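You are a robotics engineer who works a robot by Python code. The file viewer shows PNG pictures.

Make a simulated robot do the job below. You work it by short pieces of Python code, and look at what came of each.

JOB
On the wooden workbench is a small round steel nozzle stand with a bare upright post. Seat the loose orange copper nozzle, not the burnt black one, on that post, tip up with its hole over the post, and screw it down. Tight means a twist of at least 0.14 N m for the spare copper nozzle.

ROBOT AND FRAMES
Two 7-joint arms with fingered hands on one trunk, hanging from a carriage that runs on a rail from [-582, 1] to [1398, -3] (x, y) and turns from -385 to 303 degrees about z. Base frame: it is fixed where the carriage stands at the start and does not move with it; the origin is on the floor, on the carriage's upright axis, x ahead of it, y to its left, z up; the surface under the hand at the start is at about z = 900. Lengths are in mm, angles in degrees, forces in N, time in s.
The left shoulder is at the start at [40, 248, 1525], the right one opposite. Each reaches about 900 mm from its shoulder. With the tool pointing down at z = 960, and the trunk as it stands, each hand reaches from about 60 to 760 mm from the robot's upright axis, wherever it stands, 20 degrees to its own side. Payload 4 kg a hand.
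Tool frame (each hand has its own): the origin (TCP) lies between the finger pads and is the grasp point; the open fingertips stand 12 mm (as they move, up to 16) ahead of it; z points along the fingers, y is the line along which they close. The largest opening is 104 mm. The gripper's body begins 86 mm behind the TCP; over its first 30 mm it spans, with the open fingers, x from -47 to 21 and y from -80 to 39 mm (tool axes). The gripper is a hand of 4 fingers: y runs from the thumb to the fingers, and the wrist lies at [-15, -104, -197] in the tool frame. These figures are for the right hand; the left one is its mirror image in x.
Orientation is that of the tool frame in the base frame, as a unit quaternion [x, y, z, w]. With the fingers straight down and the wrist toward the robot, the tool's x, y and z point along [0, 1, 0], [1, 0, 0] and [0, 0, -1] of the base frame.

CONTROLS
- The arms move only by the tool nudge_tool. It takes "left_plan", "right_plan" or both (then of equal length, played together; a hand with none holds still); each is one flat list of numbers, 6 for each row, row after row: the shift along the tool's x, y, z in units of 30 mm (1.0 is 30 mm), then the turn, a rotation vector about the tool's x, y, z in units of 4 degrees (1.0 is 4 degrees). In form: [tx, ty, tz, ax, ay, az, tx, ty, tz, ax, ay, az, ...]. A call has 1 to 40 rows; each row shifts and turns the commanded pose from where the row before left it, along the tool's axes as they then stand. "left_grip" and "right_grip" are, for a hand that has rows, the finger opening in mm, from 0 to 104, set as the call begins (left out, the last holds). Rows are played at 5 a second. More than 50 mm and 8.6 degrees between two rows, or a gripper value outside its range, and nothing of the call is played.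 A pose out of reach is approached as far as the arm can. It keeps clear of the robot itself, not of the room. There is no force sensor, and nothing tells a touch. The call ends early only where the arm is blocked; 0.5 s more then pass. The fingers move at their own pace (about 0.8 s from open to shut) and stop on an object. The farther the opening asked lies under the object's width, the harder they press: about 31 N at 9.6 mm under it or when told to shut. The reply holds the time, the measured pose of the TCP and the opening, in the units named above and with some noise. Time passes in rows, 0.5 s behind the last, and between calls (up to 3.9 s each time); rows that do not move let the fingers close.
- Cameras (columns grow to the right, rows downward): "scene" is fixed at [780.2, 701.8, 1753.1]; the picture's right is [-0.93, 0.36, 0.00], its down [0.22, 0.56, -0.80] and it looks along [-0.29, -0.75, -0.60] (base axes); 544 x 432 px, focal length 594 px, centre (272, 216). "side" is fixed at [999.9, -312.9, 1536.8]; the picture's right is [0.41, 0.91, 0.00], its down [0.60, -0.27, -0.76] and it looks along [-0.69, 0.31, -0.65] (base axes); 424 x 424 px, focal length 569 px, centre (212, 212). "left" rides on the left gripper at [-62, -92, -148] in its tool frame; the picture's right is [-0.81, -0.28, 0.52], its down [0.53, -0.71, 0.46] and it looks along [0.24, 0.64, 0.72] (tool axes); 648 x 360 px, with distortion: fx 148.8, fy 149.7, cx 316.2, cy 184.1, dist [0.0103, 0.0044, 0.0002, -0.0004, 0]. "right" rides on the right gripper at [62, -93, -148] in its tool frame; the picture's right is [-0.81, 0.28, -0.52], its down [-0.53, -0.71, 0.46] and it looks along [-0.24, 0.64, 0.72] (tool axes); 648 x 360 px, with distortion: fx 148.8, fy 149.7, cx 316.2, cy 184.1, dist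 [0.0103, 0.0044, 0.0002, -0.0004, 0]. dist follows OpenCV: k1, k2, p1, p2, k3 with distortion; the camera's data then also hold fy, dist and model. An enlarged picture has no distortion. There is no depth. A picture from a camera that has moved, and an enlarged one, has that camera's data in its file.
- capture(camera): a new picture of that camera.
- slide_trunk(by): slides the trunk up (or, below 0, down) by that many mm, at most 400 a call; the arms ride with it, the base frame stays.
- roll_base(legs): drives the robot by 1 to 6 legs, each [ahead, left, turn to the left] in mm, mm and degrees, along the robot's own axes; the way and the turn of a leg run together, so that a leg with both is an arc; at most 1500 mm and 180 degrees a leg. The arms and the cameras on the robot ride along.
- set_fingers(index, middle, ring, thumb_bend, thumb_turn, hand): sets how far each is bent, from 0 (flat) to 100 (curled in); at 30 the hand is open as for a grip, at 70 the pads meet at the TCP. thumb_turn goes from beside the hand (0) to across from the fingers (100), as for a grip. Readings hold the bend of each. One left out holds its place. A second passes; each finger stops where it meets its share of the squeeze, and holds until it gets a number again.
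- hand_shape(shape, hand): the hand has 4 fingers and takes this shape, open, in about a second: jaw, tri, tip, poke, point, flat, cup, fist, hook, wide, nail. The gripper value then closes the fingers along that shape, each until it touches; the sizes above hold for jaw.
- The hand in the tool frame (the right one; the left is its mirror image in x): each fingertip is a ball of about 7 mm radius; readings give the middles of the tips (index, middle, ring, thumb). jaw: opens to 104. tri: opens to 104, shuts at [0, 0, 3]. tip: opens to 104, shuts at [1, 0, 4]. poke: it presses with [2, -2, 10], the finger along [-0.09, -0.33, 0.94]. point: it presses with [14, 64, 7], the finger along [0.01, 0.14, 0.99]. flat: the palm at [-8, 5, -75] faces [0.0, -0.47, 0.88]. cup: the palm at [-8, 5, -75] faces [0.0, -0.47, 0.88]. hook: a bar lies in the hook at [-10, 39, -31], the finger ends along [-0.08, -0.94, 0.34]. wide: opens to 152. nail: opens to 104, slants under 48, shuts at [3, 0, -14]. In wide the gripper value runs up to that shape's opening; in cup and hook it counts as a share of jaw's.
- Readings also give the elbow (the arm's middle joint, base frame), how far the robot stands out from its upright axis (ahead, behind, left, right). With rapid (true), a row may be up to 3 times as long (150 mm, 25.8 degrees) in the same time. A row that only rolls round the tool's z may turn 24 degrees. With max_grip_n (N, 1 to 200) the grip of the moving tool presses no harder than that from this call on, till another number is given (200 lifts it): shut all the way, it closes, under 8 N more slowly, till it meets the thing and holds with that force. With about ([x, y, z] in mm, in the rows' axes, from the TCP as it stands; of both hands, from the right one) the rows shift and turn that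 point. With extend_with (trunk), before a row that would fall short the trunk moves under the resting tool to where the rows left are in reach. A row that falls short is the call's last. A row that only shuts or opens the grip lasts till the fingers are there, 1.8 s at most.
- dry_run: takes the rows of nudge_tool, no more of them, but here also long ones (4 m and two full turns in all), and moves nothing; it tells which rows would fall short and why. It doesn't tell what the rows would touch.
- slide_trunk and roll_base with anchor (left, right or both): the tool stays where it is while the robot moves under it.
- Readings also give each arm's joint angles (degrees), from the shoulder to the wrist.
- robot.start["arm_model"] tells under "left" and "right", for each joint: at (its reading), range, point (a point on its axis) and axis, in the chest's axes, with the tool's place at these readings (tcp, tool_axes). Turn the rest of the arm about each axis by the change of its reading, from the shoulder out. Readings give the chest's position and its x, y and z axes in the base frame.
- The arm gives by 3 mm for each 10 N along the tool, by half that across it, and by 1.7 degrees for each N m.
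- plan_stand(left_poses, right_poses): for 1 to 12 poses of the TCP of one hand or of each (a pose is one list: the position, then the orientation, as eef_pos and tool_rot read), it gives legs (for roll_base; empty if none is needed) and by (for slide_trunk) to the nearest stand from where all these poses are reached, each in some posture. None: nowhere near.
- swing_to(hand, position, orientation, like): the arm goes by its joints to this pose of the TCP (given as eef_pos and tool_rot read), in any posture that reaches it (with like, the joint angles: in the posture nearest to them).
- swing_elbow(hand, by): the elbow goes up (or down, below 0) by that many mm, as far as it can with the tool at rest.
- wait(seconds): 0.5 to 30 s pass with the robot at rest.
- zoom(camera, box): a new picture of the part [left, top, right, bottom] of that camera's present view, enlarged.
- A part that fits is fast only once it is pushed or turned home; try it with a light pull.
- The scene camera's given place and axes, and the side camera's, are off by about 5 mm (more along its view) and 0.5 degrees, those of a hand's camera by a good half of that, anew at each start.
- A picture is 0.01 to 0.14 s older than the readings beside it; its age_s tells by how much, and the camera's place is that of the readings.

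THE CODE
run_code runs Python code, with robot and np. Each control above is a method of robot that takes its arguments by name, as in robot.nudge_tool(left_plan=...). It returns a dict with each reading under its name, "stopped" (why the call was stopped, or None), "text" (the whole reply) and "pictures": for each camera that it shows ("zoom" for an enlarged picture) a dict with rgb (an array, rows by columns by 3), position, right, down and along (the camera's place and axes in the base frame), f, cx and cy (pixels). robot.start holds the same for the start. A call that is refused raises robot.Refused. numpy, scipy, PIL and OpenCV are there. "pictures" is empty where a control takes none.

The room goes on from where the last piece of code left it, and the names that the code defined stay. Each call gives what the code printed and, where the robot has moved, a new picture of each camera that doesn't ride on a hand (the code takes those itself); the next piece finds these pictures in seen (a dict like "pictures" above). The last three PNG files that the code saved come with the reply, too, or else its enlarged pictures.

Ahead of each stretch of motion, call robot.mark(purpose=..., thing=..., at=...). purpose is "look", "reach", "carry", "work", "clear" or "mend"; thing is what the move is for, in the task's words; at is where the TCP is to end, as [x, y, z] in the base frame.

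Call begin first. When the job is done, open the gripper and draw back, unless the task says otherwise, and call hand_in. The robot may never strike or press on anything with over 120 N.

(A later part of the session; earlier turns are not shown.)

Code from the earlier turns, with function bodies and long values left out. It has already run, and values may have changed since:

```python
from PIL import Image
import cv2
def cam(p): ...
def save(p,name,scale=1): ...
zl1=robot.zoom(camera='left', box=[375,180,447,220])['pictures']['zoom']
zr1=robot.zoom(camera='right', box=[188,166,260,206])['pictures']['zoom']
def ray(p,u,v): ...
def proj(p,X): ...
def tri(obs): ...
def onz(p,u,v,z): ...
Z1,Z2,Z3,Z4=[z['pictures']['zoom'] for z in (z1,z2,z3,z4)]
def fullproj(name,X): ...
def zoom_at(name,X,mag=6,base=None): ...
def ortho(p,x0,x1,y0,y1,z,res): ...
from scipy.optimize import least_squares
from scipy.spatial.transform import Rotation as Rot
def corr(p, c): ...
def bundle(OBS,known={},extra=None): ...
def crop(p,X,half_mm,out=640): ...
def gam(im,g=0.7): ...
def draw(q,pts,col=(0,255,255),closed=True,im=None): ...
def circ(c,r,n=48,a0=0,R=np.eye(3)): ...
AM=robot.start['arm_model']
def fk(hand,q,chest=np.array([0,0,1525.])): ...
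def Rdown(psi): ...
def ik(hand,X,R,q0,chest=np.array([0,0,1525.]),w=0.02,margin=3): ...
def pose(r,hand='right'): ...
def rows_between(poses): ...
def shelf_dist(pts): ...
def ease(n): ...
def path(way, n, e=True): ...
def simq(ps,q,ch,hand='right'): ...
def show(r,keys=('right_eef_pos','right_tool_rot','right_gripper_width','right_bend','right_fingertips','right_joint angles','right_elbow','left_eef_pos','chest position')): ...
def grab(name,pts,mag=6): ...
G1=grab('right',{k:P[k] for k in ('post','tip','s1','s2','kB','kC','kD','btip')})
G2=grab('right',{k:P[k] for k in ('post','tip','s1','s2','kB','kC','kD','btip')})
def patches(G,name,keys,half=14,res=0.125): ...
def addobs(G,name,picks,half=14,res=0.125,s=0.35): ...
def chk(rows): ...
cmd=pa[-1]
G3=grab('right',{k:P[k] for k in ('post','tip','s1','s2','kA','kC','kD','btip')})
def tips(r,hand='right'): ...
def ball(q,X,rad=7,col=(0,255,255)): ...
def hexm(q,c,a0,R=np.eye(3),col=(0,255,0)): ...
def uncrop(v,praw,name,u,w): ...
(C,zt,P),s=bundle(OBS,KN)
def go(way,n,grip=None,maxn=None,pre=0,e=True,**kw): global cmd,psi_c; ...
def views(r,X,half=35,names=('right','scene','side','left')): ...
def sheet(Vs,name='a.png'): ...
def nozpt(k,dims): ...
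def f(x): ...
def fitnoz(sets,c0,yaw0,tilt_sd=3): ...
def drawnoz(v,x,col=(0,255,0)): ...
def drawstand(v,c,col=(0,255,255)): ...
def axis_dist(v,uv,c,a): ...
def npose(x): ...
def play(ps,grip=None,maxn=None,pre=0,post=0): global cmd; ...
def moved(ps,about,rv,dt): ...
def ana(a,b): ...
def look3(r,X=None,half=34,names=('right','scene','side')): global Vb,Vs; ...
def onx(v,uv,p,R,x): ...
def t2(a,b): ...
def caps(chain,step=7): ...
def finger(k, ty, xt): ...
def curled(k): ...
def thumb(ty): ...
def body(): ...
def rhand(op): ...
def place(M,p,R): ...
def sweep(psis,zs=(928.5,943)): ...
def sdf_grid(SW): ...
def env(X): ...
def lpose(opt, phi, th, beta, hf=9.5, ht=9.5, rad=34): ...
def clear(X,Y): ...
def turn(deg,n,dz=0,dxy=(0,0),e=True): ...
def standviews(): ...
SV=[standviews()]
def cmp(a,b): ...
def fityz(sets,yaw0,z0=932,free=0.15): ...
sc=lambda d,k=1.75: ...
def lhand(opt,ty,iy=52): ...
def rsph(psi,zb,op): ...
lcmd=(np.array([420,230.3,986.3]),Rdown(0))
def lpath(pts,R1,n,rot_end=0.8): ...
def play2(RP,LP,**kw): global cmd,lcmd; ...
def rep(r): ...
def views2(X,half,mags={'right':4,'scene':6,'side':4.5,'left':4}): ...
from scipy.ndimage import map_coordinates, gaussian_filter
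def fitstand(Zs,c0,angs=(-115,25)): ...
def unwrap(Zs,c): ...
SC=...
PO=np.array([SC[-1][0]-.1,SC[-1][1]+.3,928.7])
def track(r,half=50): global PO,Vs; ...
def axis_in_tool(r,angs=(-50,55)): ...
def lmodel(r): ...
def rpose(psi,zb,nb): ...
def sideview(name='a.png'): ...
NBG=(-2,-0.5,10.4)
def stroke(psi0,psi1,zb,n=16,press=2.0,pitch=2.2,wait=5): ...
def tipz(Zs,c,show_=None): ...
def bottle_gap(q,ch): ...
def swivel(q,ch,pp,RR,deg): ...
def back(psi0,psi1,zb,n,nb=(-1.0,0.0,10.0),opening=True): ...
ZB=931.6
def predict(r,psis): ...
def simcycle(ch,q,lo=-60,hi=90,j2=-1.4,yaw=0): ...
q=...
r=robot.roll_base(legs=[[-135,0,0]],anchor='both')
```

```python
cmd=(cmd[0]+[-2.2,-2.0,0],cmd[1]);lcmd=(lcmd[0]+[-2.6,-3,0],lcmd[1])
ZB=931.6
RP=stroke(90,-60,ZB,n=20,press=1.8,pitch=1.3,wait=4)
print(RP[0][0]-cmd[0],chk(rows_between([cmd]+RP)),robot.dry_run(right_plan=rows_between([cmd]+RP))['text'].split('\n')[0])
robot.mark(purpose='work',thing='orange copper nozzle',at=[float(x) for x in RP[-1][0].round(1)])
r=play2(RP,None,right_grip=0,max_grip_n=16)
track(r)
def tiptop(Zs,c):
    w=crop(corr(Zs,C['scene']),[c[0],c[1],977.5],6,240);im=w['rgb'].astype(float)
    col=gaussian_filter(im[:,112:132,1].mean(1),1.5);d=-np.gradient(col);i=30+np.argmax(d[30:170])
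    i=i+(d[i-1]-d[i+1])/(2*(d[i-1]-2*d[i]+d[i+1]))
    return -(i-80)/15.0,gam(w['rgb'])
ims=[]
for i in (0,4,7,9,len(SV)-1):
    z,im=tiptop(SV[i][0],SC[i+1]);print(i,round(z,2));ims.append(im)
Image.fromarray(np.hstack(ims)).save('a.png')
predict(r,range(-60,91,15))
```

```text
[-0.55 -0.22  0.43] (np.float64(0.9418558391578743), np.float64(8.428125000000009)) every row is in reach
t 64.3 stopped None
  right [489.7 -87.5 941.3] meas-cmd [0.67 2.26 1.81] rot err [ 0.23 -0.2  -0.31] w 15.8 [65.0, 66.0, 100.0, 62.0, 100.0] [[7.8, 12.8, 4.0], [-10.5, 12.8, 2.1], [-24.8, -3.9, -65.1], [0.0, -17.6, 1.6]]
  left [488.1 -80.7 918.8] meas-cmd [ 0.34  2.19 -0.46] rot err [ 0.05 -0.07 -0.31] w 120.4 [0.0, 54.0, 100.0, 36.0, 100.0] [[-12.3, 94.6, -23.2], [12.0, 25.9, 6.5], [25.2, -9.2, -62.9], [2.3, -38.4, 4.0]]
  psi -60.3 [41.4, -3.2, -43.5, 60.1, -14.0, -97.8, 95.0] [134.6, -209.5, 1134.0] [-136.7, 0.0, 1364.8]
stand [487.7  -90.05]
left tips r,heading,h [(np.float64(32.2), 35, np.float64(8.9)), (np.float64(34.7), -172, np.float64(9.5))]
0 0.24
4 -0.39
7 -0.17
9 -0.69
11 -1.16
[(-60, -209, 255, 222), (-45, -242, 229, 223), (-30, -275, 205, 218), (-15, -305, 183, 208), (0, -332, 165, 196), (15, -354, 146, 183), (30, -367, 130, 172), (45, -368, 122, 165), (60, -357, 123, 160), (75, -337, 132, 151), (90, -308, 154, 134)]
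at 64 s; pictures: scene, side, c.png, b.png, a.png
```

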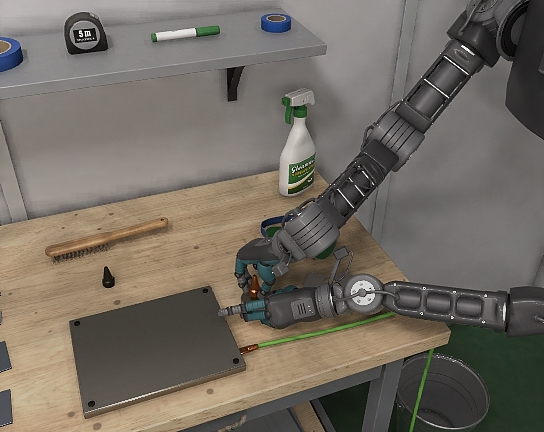

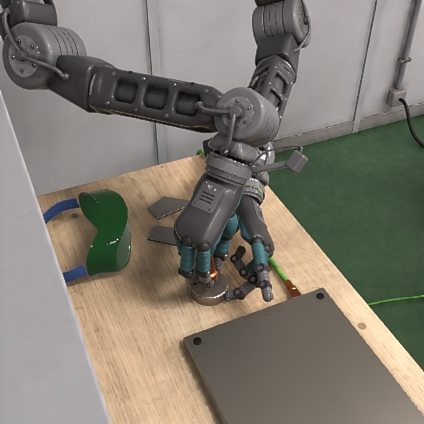

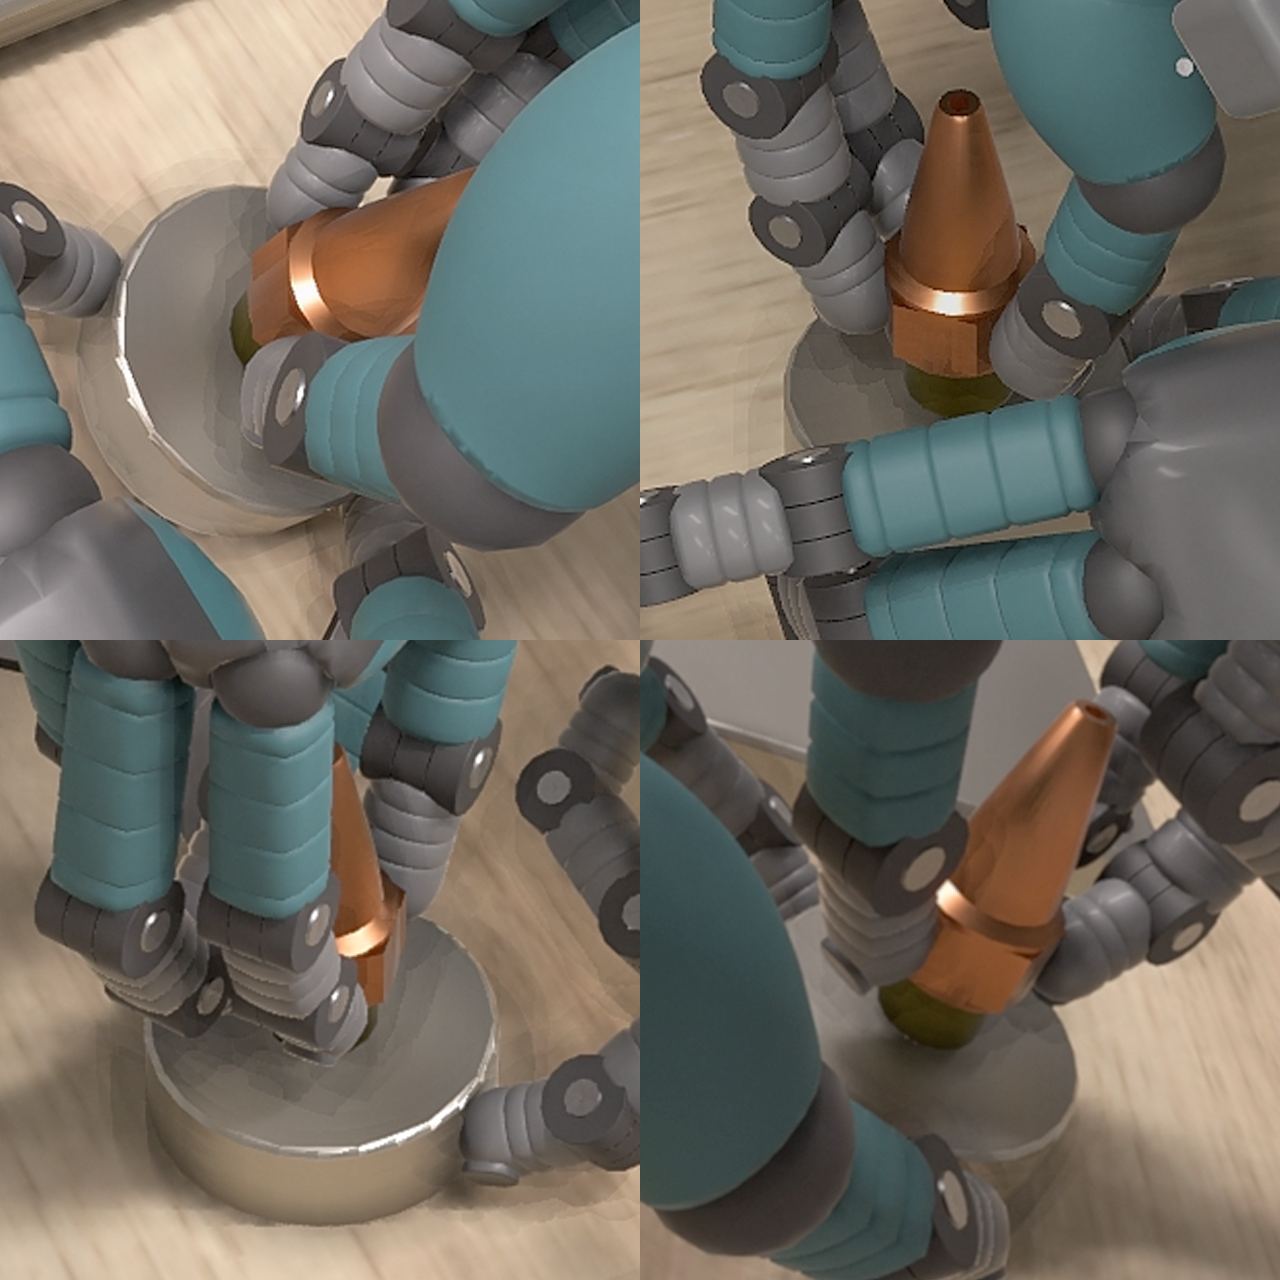

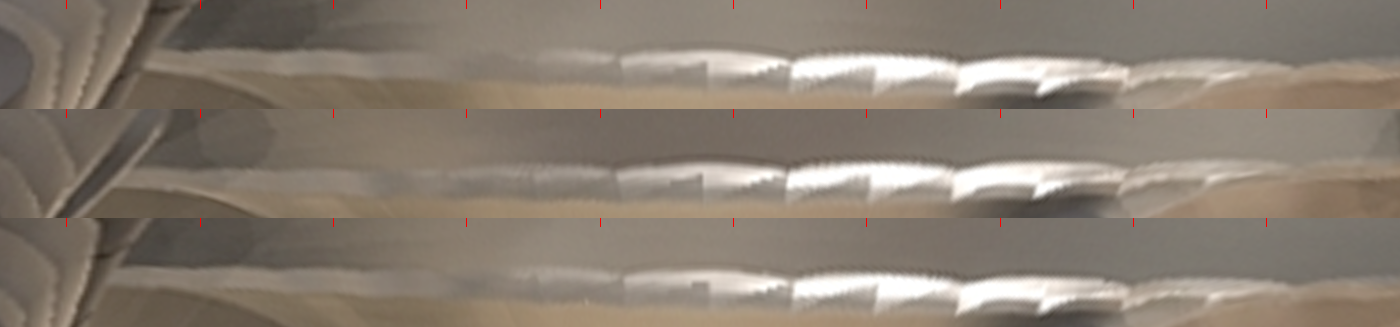

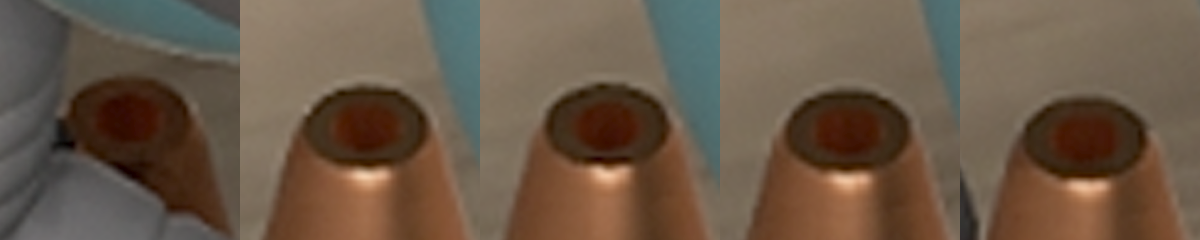

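```python
HIST=[]
def report(r):
    global PO
    SV.append(standviews());SC.append(fitstand(SV[-1][1],PO));PO=np.array([SC[-1][0]-.1,SC[-1][1]+.3,928.7])
    z,im=tiptop(SV[-1][0],SC[-1]);HIST.append(z);print('stand',SC[-1],'tip height',round(z,2),'bottle gap',round(bottle_gap(r['right_joint angles'],np.array(r['chest position']))))
    TL=tips(r,'left')-[PO[0],PO[1],900];print('left tips r,heading,h',[(float(round(np.hypot(*TL[i,:2]),1)),round(np.degrees(np.arctan2(TL[i,1],TL[i,0]))),float(round(TL[i,2],1))) for i in (1,3)])
    return z
def hexview(n='scene'):
    i=0 if n=='scene' else 1
    return gam(crop(corr(SV[-1][i],C[n]),[PO[0],PO[1],945],36,600)['rgb'])
def cycle(hi=90,lo=-60,force=16,n=20):
    global r,ZB
    RP=back(-60,hi,ZB,20)
    robot.mark(purpose='work',thing='orange copper nozzle (wind back for the next stroke)',at=[float(x) for x in RP[-1][0].round(1)])
    r=play2(RP,None,right_grip=32)
    assert r['stopped'] is None
    SV.append(standviews());SC.append(fitstand(SV[-1][1],PO));a=hexview('side')
    RP=stroke(hi,lo,ZB,n=n,press=1.8,pitch=1.05,wait=4)
    robot.mark(purpose='work',thing='orange copper nozzle',at=[float(x) for x in RP[-1][0].round(1)])
    r=play2(RP,None,right_grip=0,max_grip_n=force)
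    z=report(r);ZB=932.0+z
    Image.fromarray(np.hstack([a,hexview()])).save('a.png')
    Image.fromarray(np.vstack([unwrap(s_[1],c) for s_,c in zip(SV[-3:],SC[-3:])])).save('b.png')
    print('next return: least bottle gap',predict(r,range(-60,91,15)))
ZB=930.9
cycle()
```

```text
t 69.8 stopped None
  right [487.6 -90.  942. ] meas-cmd [0.51 0.46 1.3 ] rot err [ 0.75 -0.09 -0.01] w 33.5 [57.0, 58.0, 95.0, 56.0, 100.0] [[7.6, 23.1, 4.4], [-8.6, 23.0, 3.5], [-24.9, -7.1, -55.7], [0.0, -24.5, 3.0]]
  left [487.9 -81.1 918.8] meas-cmd [ 0.14  1.79 -0.46] rot err [ 0.05 -0.07 -0.31] w 120.6 [0.0, 55.0, 100.0, 36.0, 100.0] [[-12.3, 94.6, -23.2], [12.1, 25.6, 5.2], [25.2, -9.2, -62.9], [2.3, -38.4, 4.0]]
  psi 90.0 [54.9, 16.0, -53.8, 46.8, 88.7, -70.9, -76.9] [172.5, -314.5, 1195.4] [-137.1, 1.0, 1363.4]
t 75.0 stopped None
  right [490.6 -89.5 941.3] meas-cmd [ 0.92 -0.34  2.41] rot err [ 0.01 -0.25 -0.2 ] w 14.9 [69.0, 63.0, 100.0, 62.0, 100.0] [[8.3, 9.4, 3.4], [-9.1, 16.3, 3.5], [-24.4, -4.2, -65.6], [-0.2, -14.5, 1.6]]
  left [486.9 -80.5 919.1] meas-cmd [-0.86  2.39 -0.16] rot err [ 0.08 -0.08 -0.66] w 120.2 [0.0, 56.0, 100.0, 42.0, 100.0] [[-12.3, 94.6, -23.2], [13.0, 23.6, 5.0], [25.2, -9.2, -62.9], [2.0, -36.9, 3.5]]
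  psi -60.2 [43.4, -1.7, -47.1, 59.4, -10.0, -98.0, 96.8] [139.8, -215.2, 1142.0] [-137.0, 0.8, 1363.8]
stand [487.75 -92.75] tip height -0.45 bottle gap 247
left tips r,heading,h [(31.6, 45, 8.8), (34.5, -178, 10.5)]
[(-60, -218, 244, 214), (-45, -252, 217, 215), (-30, -285, 192, 208), (-15, -316, 171, 199), (0, -342, 154, 188), (15, -363, 136, 176), (30, -375, 122, 165), (45, -376, 115, 159), (60, -364, 117, 155), (75, -343, 127, 147), (90, -312, 150, 131)]
next return: least bottle gap 115
at 75 s; pictures: scene, side, a.png, b.png
```

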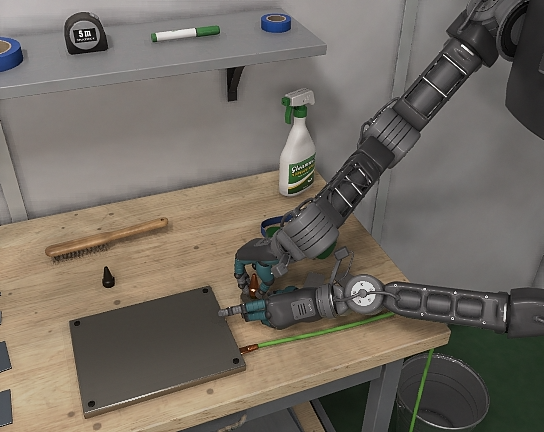

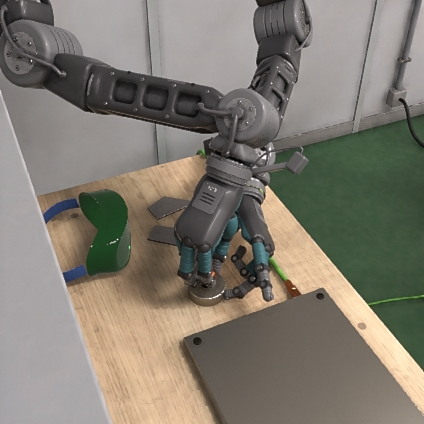

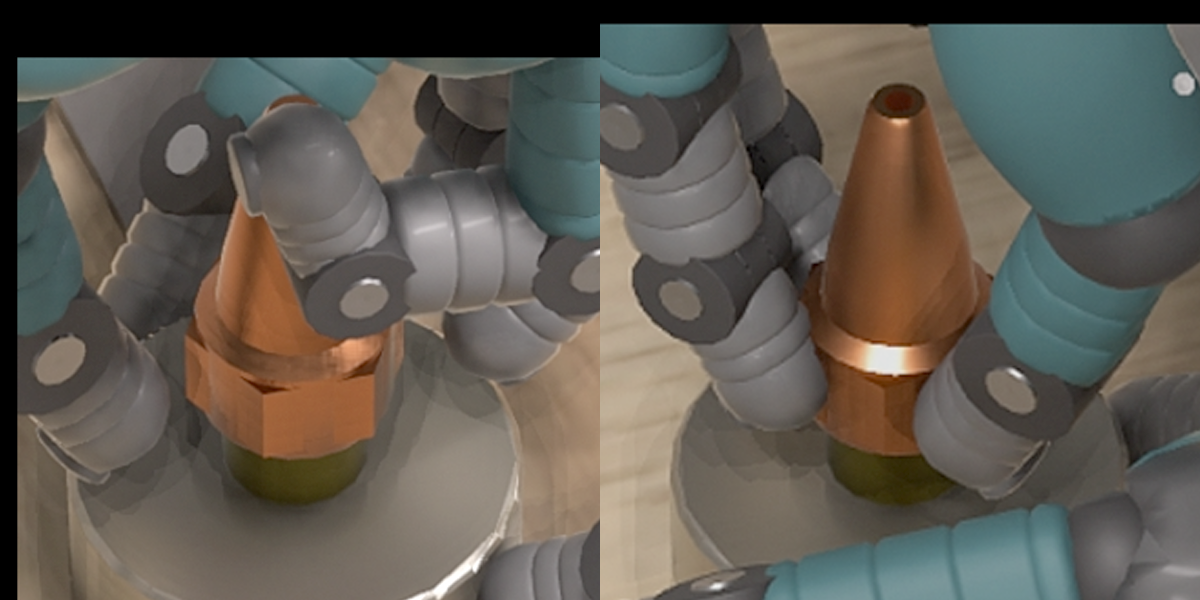

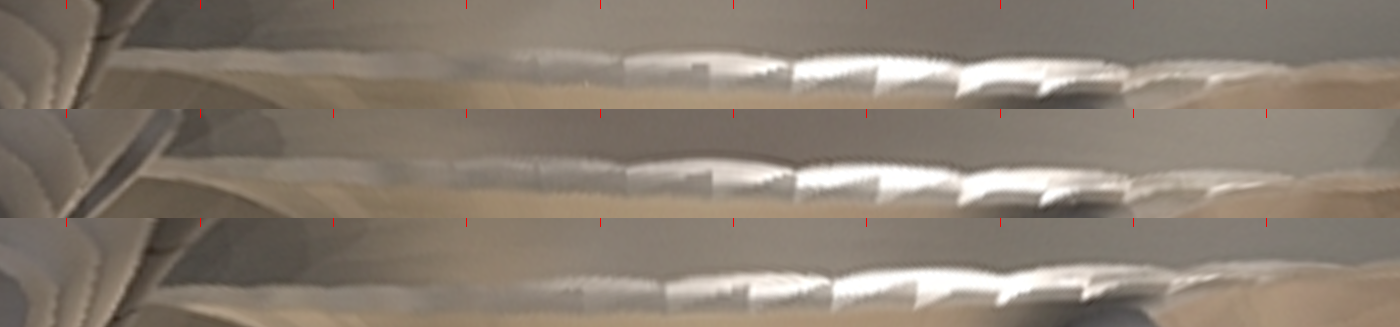

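```python
SC[-1]=fitstand(SV[-1][1],np.array([487.5,-93.5]));print(SC[-3:]);PO=np.array([SC[-1][0]-.1,SC[-1][1]+.3,928.7])
z,im=tiptop(SV[-1][0],SC[-1]);print('tip',z);HIST[-1]=z
TL=tips(r,'left')-[PO[0],PO[1],900];print([(float(round(np.hypot(*TL[i,:2]),1)),round(np.degrees(np.arctan2(TL[i,1],TL[i,0]))),float(round(TL[i,2],1))) for i in (1,3)])
Image.fromarray(np.vstack([unwrap(z,c) for z,c in zip([Z3]+[s_[1] for s_ in SV[-3:]],[SC[0]]+SC[-3:])])).save('b.png')
Vs=views2(PO+[0,0,2],50);sheet(Vs,'c.png')
va=crop(corr(SV[-3][0],C['scene']),[SC[-3][0],SC[-3][1],940],24,700);vb=crop(corr(SV[-1][0],C['scene']),[SC[-1][0],SC[-1][1],940],24,700)
Image.fromarray(gam(np.hstack([va['rgb'],vb['rgb']]),.6)).save('a.png')
```

```text
[array([487.7 , -90.05]), array([487.45, -91.1 ]), array([487.5, -94.1])]
tip -1.6742799897094158
[(32.8, 46, 8.8), (34.2, 179, 10.5)]
at 75 s; pictures: b.png, c.png, a.png
```

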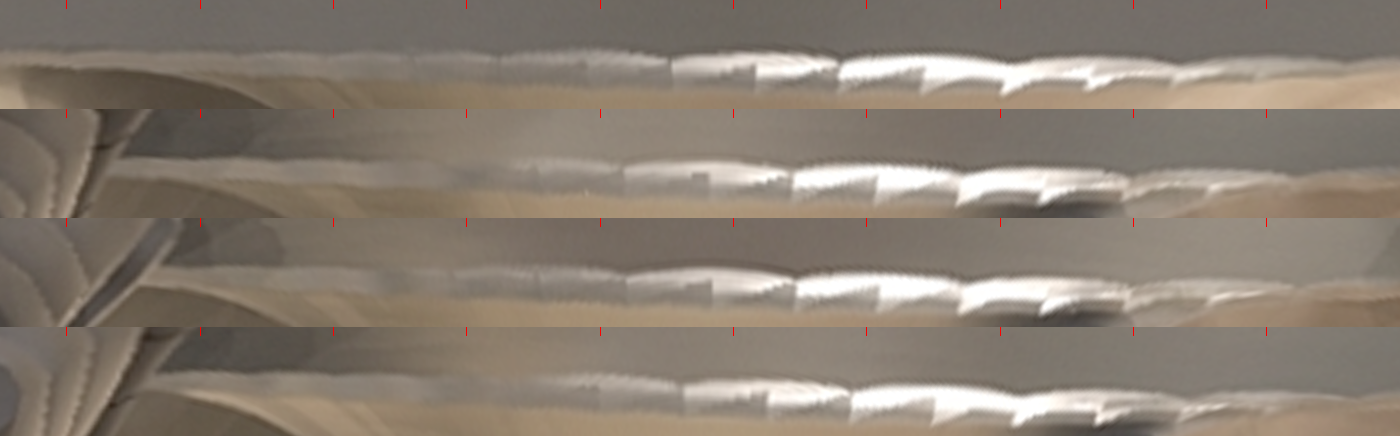

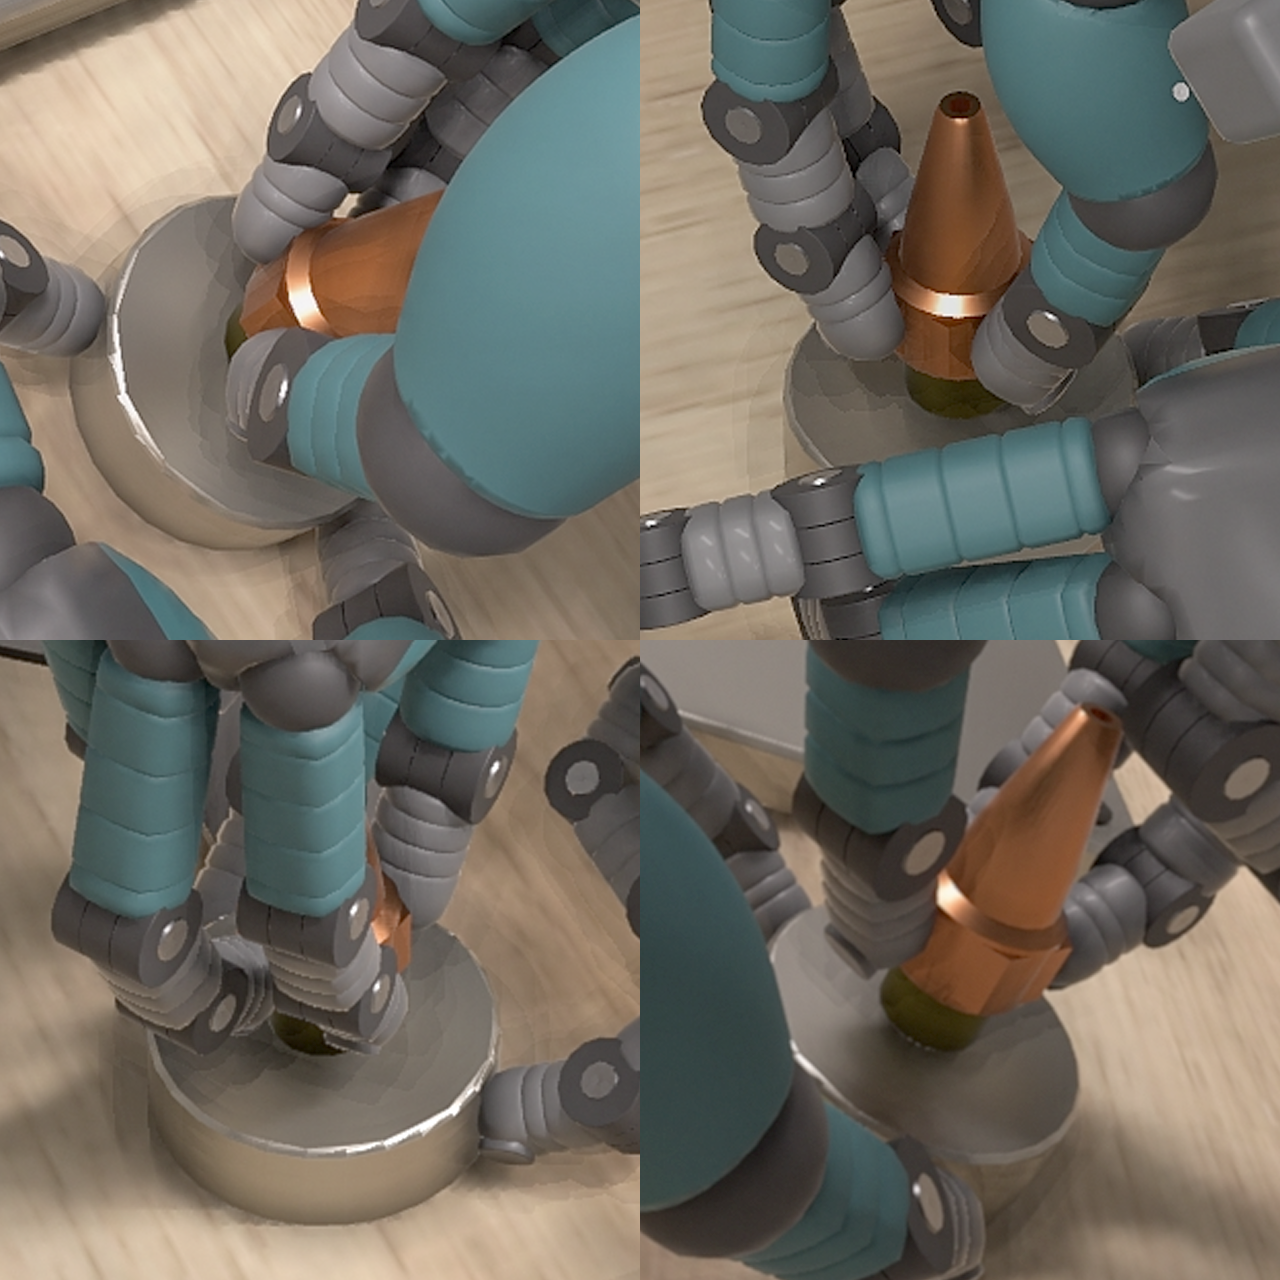

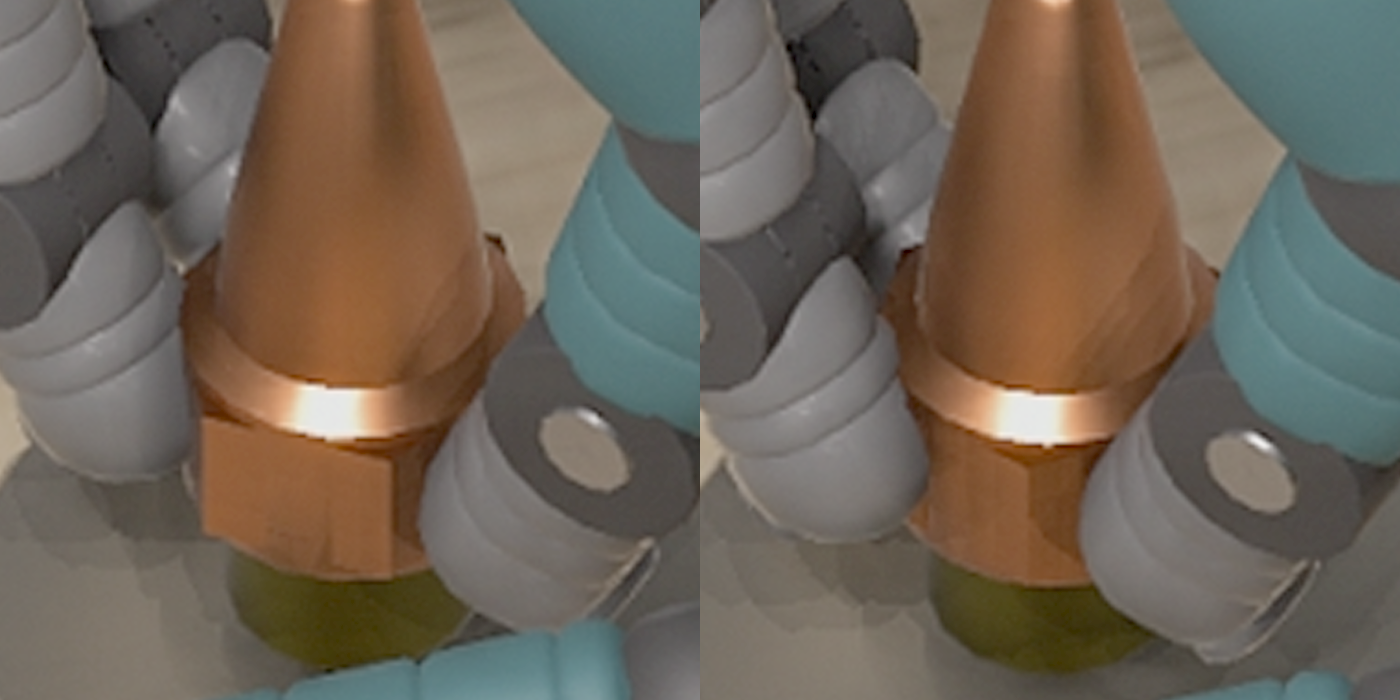

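```python
pm,Rm=pose(r,'left')
robot.mark(purpose='mend',thing='nozzle stand (hold across its middle)',at=[485,-92,920])
r=robot.set_fingers(middle=45,thumb_bend=45,hand='left');rep(r)
report(r)
pm,Rm=pose(r,'left');ft=np.array(r['left_fingertips'])
mid=pm+Rm@np.array([5.8,-0.5,4.5])     # midway between the closed fingertips
h=np.array([np.cos(np.radians(113)),np.sin(np.radians(113)),0])
want=np.array([PO[0],PO[1],911.3])+h*1.5
print('shift',want-mid,'left meas-cmd',pm-lcmd[0])
Vs=views2(PO+[0,0,-4],55);sheet(Vs,'c.png')
```

```text
t 76.3 stopped None
  right [489.8 -87.3 938.9] meas-cmd [0.12 1.86 0.01] rot err [ 0.51  0.12 -0.2 ] w 13.6 [68.0, 67.0, 100.0, 63.0, 98.0] [[8.6, 9.8, 3.4], [-9.2, 12.3, 2.7], [-24.4, -4.2, -65.6], [6.9, -14.6, 2.0]]
  left [488.7 -80.6 919.9] meas-cmd [0.94 2.29 0.64] rot err [ 0.01 -0.22 -0.42] w 123.3 [0.0, 45.0, 100.0, 41.0, 98.0] [[-12.3, 94.6, -23.2], [10.7, 40.4, 3.9], [25.2, -9.2, -62.9], [0.3, -40.8, 3.0]]
  psi -60.2 [43.5, -2.1, -47.0, 59.1, -9.7, -98.1, 96.9] [140.4, -215.3, 1142.6] [-136.9, 1.0, 1363.8]
stand [488.45 -90.8 ] tip height -4.92 bottle gap 250
left tips r,heading,h [(46.5, 33, 14.5), (37.4, -173, 12.4)]
shift [-1.65 -8.01 -1.29] left meas-cmd [0.94 2.29 0.64]
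at 76 s; pictures: scene, side, c.png
```

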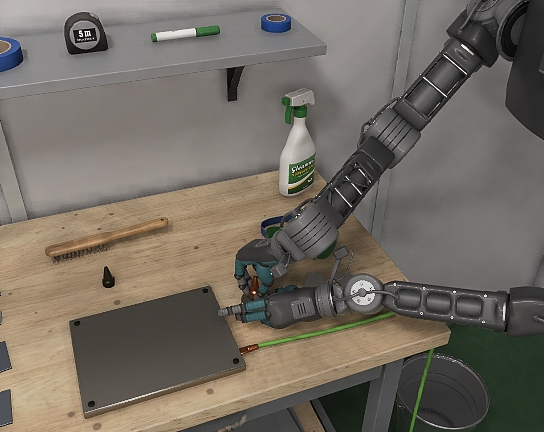

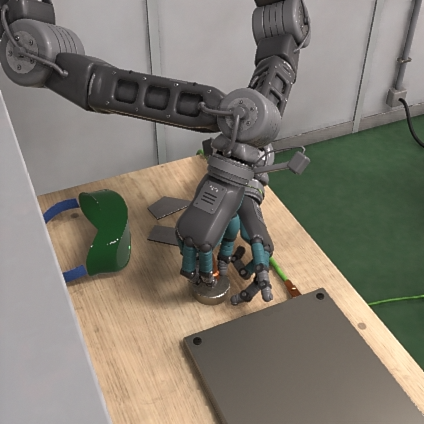

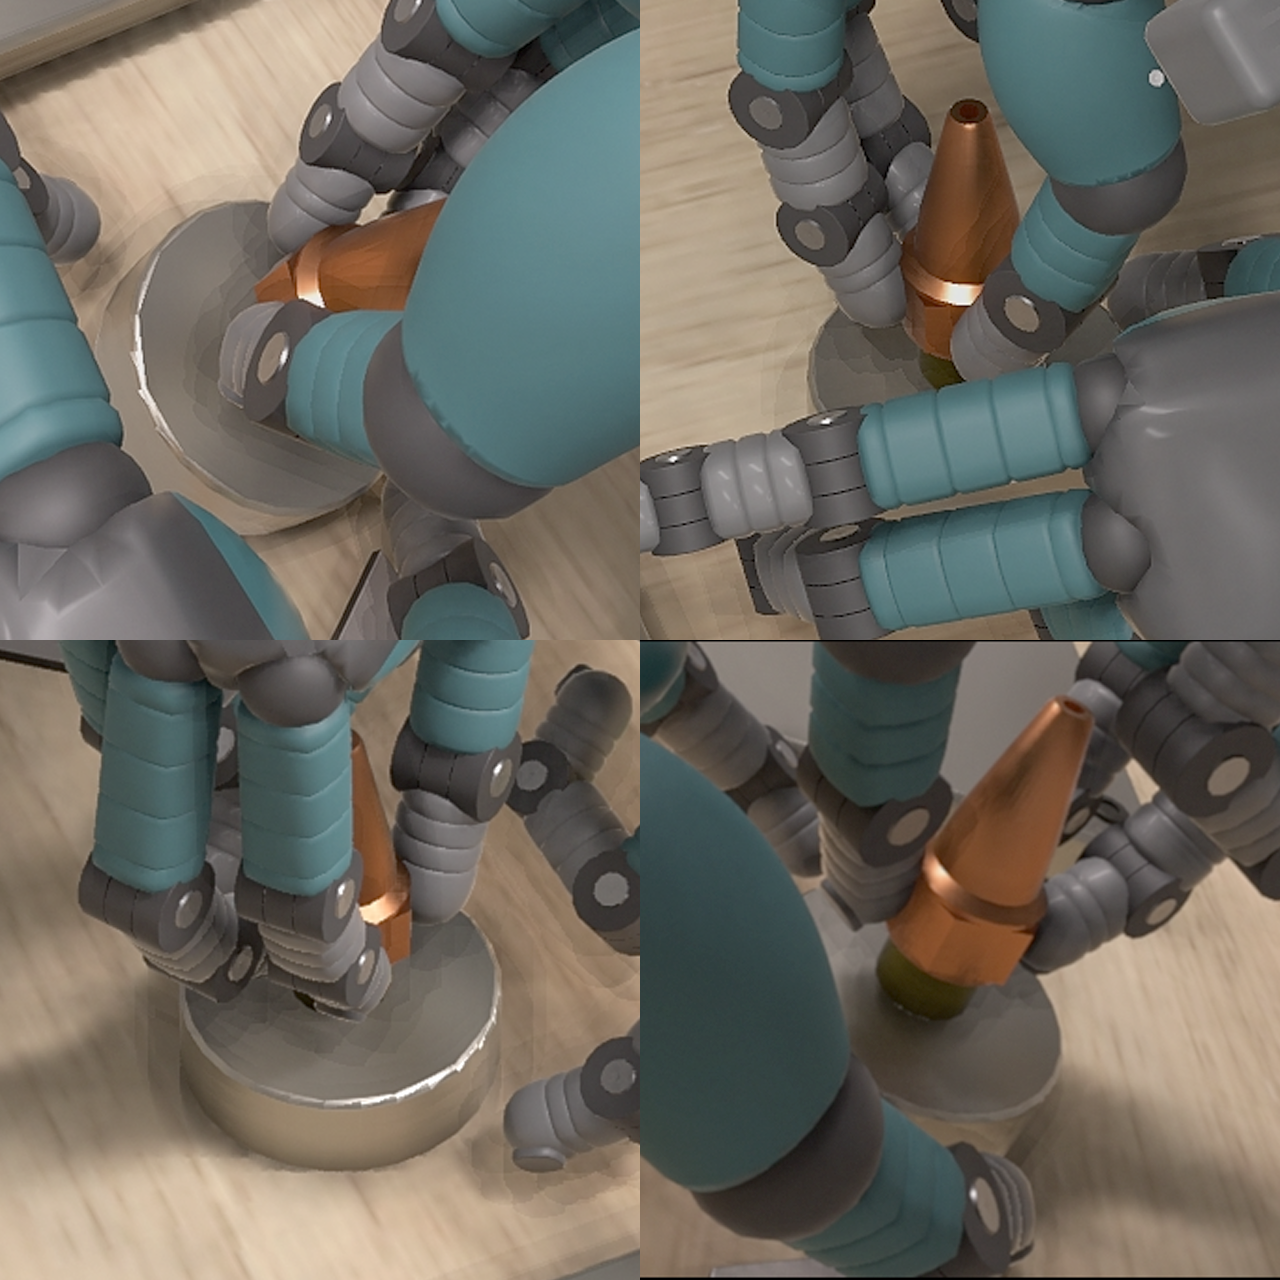

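```python
c=fitstand(SV[-1][1],np.array([488,-87.5]));c=fitstand(SV[-1][1],c);SC[-1]=c;print(SC[-3:]);PO=np.array([c[0]-.1,c[1]+.3,928.7])
z,im=tiptop(SV[-1][0],SC[-1]);print('tip',z);HIST[-1]=z
TL=tips(r,'left')-[PO[0],PO[1],900];print([(float(round(np.hypot(*TL[i,:2]),1)),round(np.degrees(np.arctan2(TL[i,1],TL[i,0]))),float(round(TL[i,2],1))) for i in (1,3)])
Image.fromarray(np.vstack([unwrap(z,c) for z,c in zip([Z3]+[s_[1] for s_ in SV[-3:]],[SC[0]]+SC[-3:])])).save('b.png')
va=crop(corr(SV[-2][0],C['scene']),[SC[-2][0],SC[-2][1],940],24,700);vb=crop(corr(SV[-1][0],C['scene']),[SC[-1][0],SC[-1][1],940],24,700)
Image.fromarray(gam(np.hstack([va['rgb'],vb['rgb']]),.6)).save('a.png')
print(r['text'])
```

```text
[array([487.45, -91.1 ]), array([487.5, -94.1]), array([488.15, -87.05])]
tip -1.1930861786298028
[(44.8, 29, 14.5), (37.7, -167, 12.4)]
time: 76.3
left_eef_pos: [488.7, -80.6, 919.9]
left_tool_rot: [0.54, 0.688, -0.233, 0.426]
left_gripper_width: 123.3
left_shape: fingers
left_bend: [0.0, 45.0, 100.0, 41.0, 98.0]
left_fingertips: [[-12.3, 94.6, -23.2], [10.7, 40.4, 3.9], [25.2, -9.2, -62.9], [0.3, -40.8, 3.0]]
left_joint angles: [23.7, 6.5, -47.2, 68.8, -23.7, -16.8, 111.4]
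left_elbow: [52.9, 259.1, 1074.2]
right_eef_pos: [489.8, -87.3, 938.9]
right_tool_rot: [0.966, 0.257, 0.01, 0.014]
right_gripper_width: 13.6
right_shape: tri
right_bend: [68.0, 67.0, 100.0, 63.0, 98.0]
right_fingertips: [[8.6, 9.8, 3.4], [-9.2, 12.3, 2.7], [-24.4, -4.2, -65.6], [6.9, -14.6, 2.0]]
right_joint angles: [43.5, -2.1, -47.0, 59.1, -9.7, -98.1, 96.9]
right_elbow: [140.4, -215.3, 1142.6]
trunk travel left (down, up): [-486.0, 277.0]
robot x, y, heading: [-134.3, 0.3, -0.1]
stands out: [717.0, 94.0, 343.0, 316.0]
chest position: [-136.9, 1.0, 1363.8]
chest axes: [[1.0, -0.0028, 0.0002], [0.0028, 1.0, 0.0001], [-0.0002, -0.0001, 1.0]]
at 76 s; pictures: b.png, a.png
```

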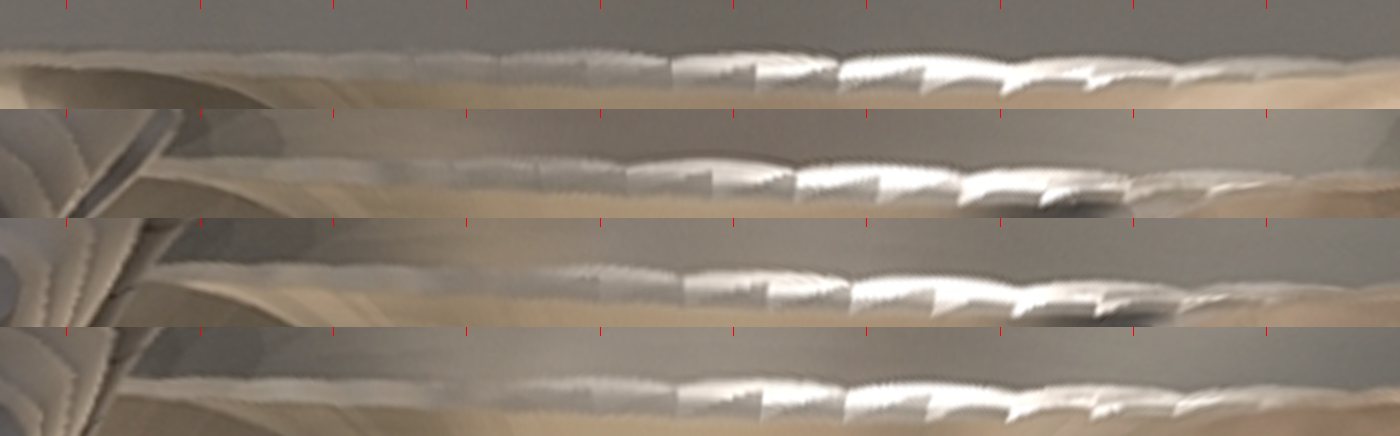

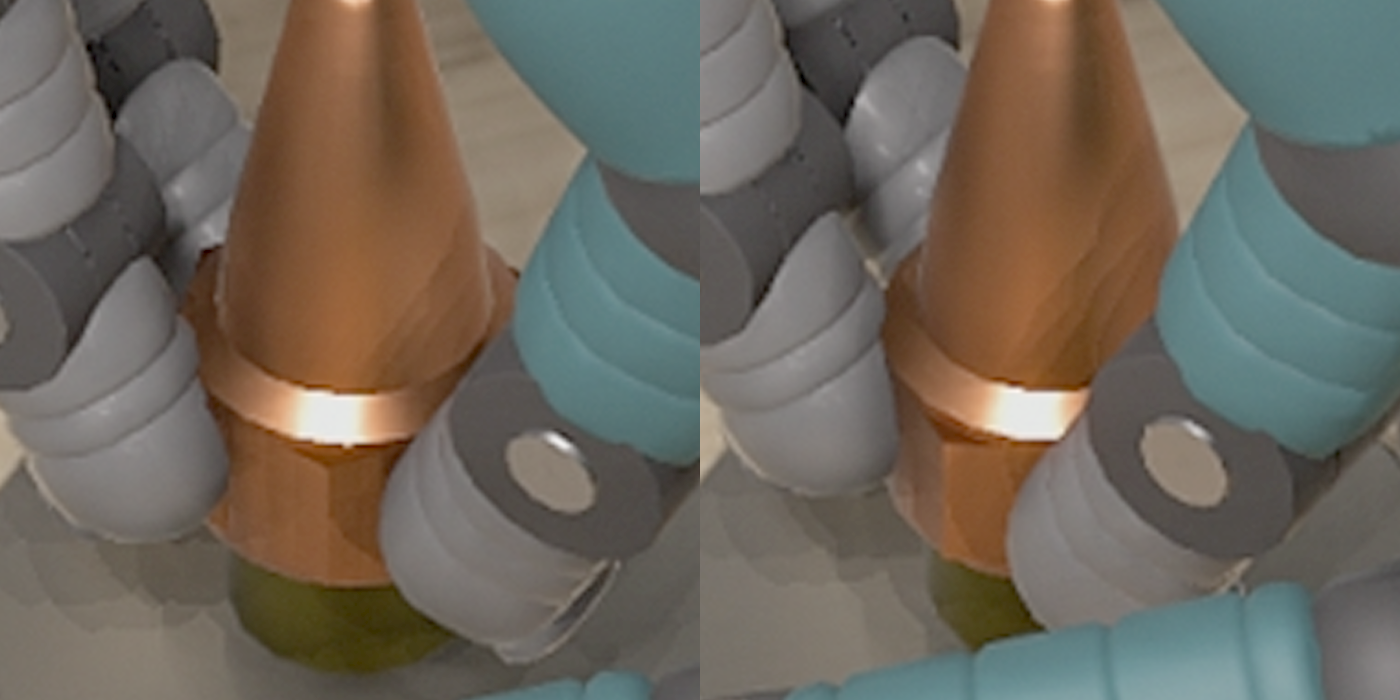

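```python
def unwrap2(v,c,a0=-180,a1=180,step=.25,r0=24.5,r1=29.5,g=0.8):
    A,Rr=np.meshgrid(np.radians(np.arange(a0,a1,step)),np.arange(r0,r1,.04))
    uv=proj(v,np.c_[(c[0]+Rr*np.cos(A)).ravel(),(c[1]+Rr*np.sin(A)).ravel(),np.full(A.size,917.7)])
    im=cv2.remap(v['rgb'],(uv[:,0]-.5).reshape(A.shape).astype(np.float32),(uv[:,1]-.5).reshape(A.shape).astype(np.float32),cv2.INTER_CUBIC)
    im=gam(im,g).copy()
    for d in range(a0,a1,20): cv2.line(im,(int((d-a0)/step),0),(int((d-a0)/step),8),(255,0,0),1);cv2.putText(im,str(d),(int((d-a0)/step)+2,12),0,.35,(255,0,0),1)
    return im
P0=np.array([492.13,-78.29,928.7])
rows=[unwrap2(corr(zr1,C['right']),P0),unwrap2(corr(zl1,C['left']),P0),unwrap2(corr(G1['post'],C['right']),P0),unwrap2(corr(G2['post'],C['right']),P0),unwrap2(corr(Z3,C['side']),P0),unwrap2(corr(Z1,C['scene']),P0)]
Image.fromarray(np.vstack(rows)).save('a.png')
v=crop(corr(G1['post'],C['right']),P0+[0,0,-11],34,900);save(v,'b.png')
```

```text
at 76 s; pictures: a.png, b.png
```

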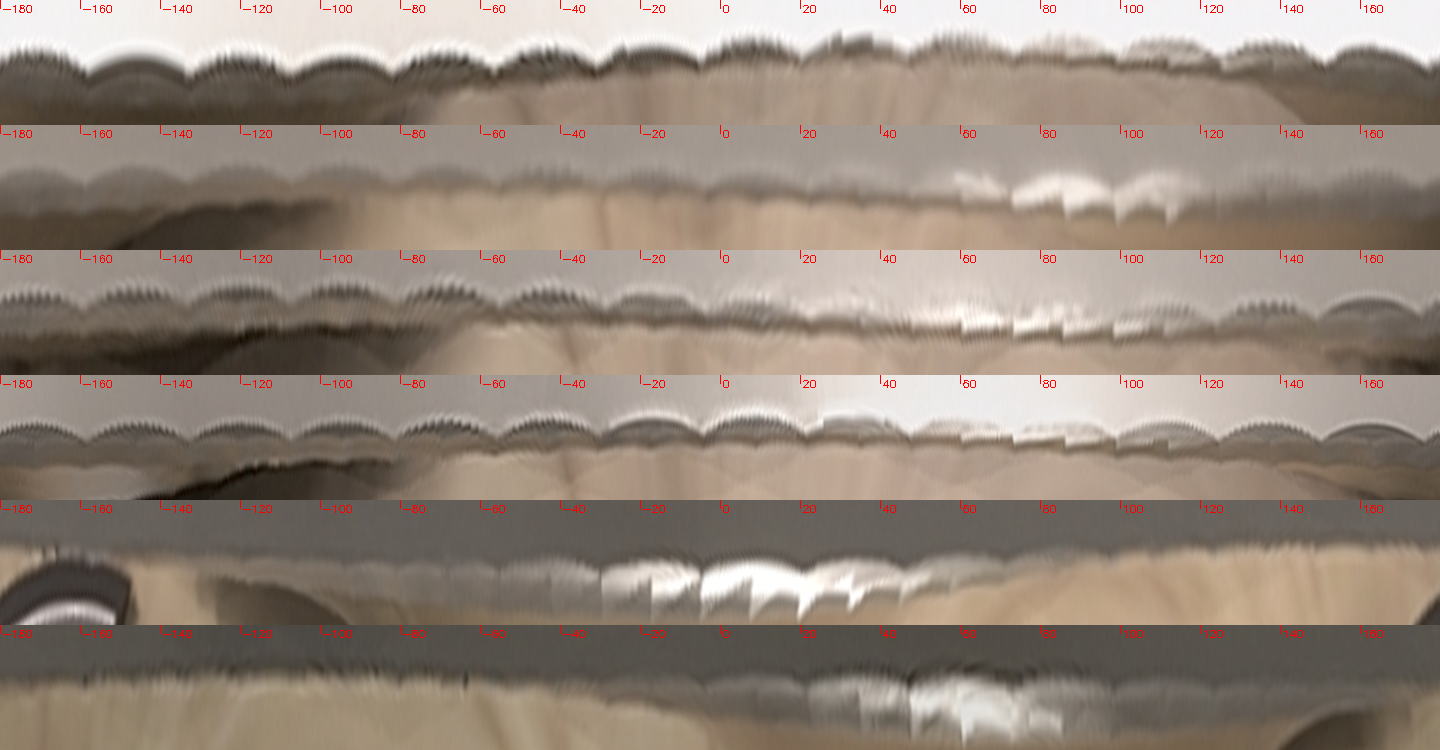

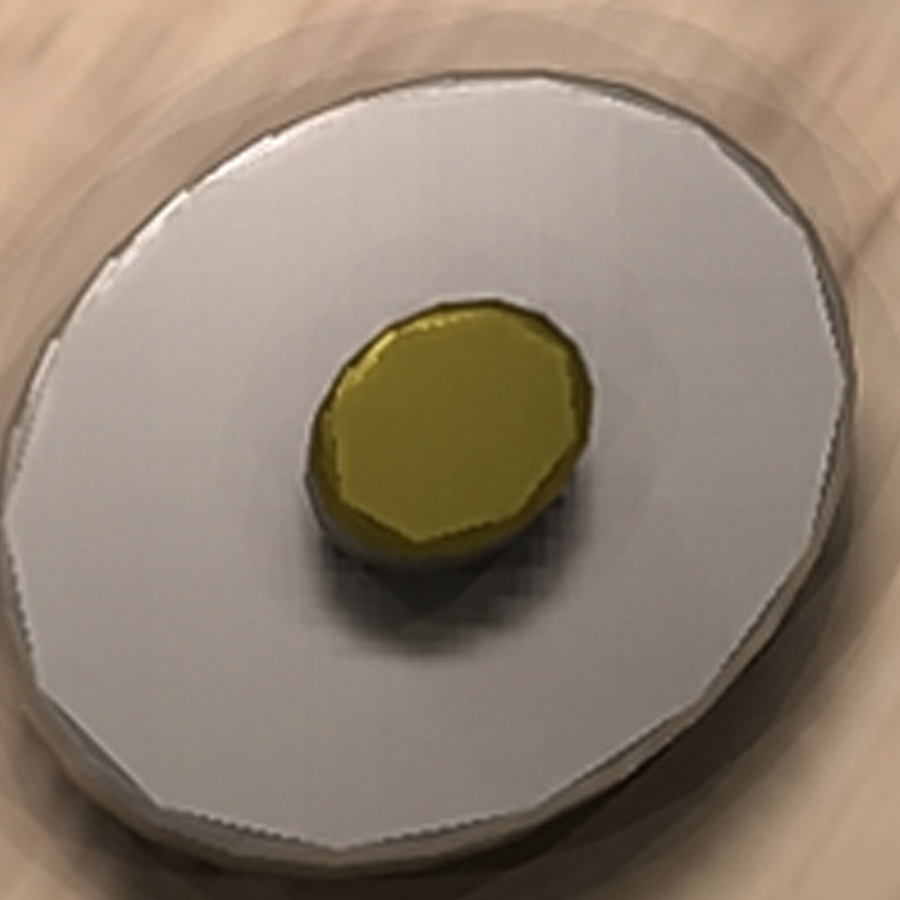

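```python
def foot(v,c,arc=55):
    hd=np.degrees(np.arctan2(*(v['position'][:2]-c[:2])[::-1]))
    a=np.arange(hd-arc,hd+arc,.5);rr=np.arange(6.5,11.5,.02)
    A,Rr=np.meshgrid(np.radians(a),rr)
    uv=proj(v,np.c_[(c[0]+Rr*np.cos(A)).ravel(),(c[1]+Rr*np.sin(A)).ravel(),np.full(A.size,917.7)])
    rgb=v['rgb'].astype(float)
    im=np.dstack([map_coordinates(rgb[...,k],[uv[:,1]-.5,uv[:,0]-.5],order=3).reshape(A.shape) for k in range(3)])
    return a,rr,im
def footphase(v,c,arc=55,sel=None):
    a,rr,im=foot(v,c,arc);b=gaussian_filter(im[...,2],(5,1.5));d=np.gradient(b,axis=0)
    i0=np.argmax(gaussian_filter(d,(1,12)),axis=0);e=[]
    for j,i in enumerate(i0):
        s=slice(max(0,i-22),i+23);w=np.clip(d[s,j],0,None)**2;e.append((rr[s]*w).sum()/w.sum())
    e=np.array(e);t=np.radians(a);m=np.ones(len(a),bool) if sel is None else (a>sel[0])&(a<sel[1]);out=[]
    for n in (14,16,18,20):
        M=np.c_[np.ones_like(t),np.cos(t),np.sin(t),np.cos(2*t),np.sin(2*t),np.cos(n*t),np.sin(n*t)]
        k=np.linalg.lstsq(M[m],e[m],rcond=None)[0];out.append((n,float(round(np.hypot(k[5],k[6]),3)),float(round(np.degrees(np.arctan2(k[6],k[5]))/n,1)),float(round(np.std((e-M@k)[m]),3))))
    vis=gam(np.clip(im,0,255).astype(np.uint8),.5).copy()
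    for j,x in enumerate(e): vis[int((x-6.5)/.02),j]=(255,0,0)
    return out,cv2.resize(vis,(440,250))
ims=[]
lv=corr(Vs['left'][0],C['left'])
for nm,v,c in (('side0',corr(Z3,C['side']),SC[0]),('scene0',corr(Z1,C['scene']),SC[0]),('side 1',corr(SV[1][1],C['side']),SC[2]),('side 8',corr(SV[8][1],C['side']),SC[9]),('side 10',corr(SV[10][1],C['side']),SC[11]),('side 12',corr(SV[12][1],C['side']),SC[13]),('scene 13',corr(SV[13][0],C['scene']),SC[14]),('left now',lv,SC[-1]),('G3',corr(G3['post'],C['right']),SC[0])):
    o,im=footphase(v,np.array(c));print(nm,o);ims.append(im)
Image.fromarray(np.vstack([np.hstack(ims[i:i+3]) for i in (0,3,6)])).save('a.png');print(len(SV))
```

```text
side0 [(14, 0.138, 2.9, 0.38), (16, 0.182, -4.5, 0.37), (18, 0.079, -8.5, 0.387), (20, 0.089, 4.0, 0.386)]
scene0 [(14, 0.033, -12.8, 0.044), (16, 0.049, -2.5, 0.036), (18, 0.018, 7.6, 0.048), (20, 0.007, -0.2, 0.049)]
side 1 [(14, 0.1, 7.9, 0.375), (16, 0.173, -1.3, 0.362), (18, 0.198, -4.0, 0.357), (20, 0.094, -6.6, 0.375)]
side 8 [(14, 0.071, -11.1, 0.064), (16, 0.067, 8.0, 0.065), (18, 0.02, -0.0, 0.079), (20, 0.039, -5.5, 0.075)]
side 10 [(14, 0.054, 11.8, 0.061), (16, 0.07, 6.8, 0.053), (18, 0.022, 1.6, 0.07), (20, 0.031, -5.9, 0.068)]
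side 12 [(14, 0.055, -8.0, 0.08), (16, 0.088, -10.4, 0.064), (18, 0.061, 7.7, 0.078), (20, 0.028, 2.5, 0.086)]
scene 13 [(14, 0.042, -1.4, 0.059), (16, 0.075, 9.8, 0.04), (18, 0.032, -2.6, 0.062), (20, 0.014, -4.1, 0.065)]
left now [(14, 0.089, -0.3, 0.252), (16, 0.066, 10.2, 0.255), (18, 0.112, 5.1, 0.248), (20, 0.052, -0.4, 0.257)]
G3 [(14, 0.297, -7.2, 0.448), (16, 0.038, 4.6, 0.491), (18, 0.042, -5.8, 0.491), (20, 0.065, 2.1, 0.49)]
15
at 76 s; pictures: a.png
```

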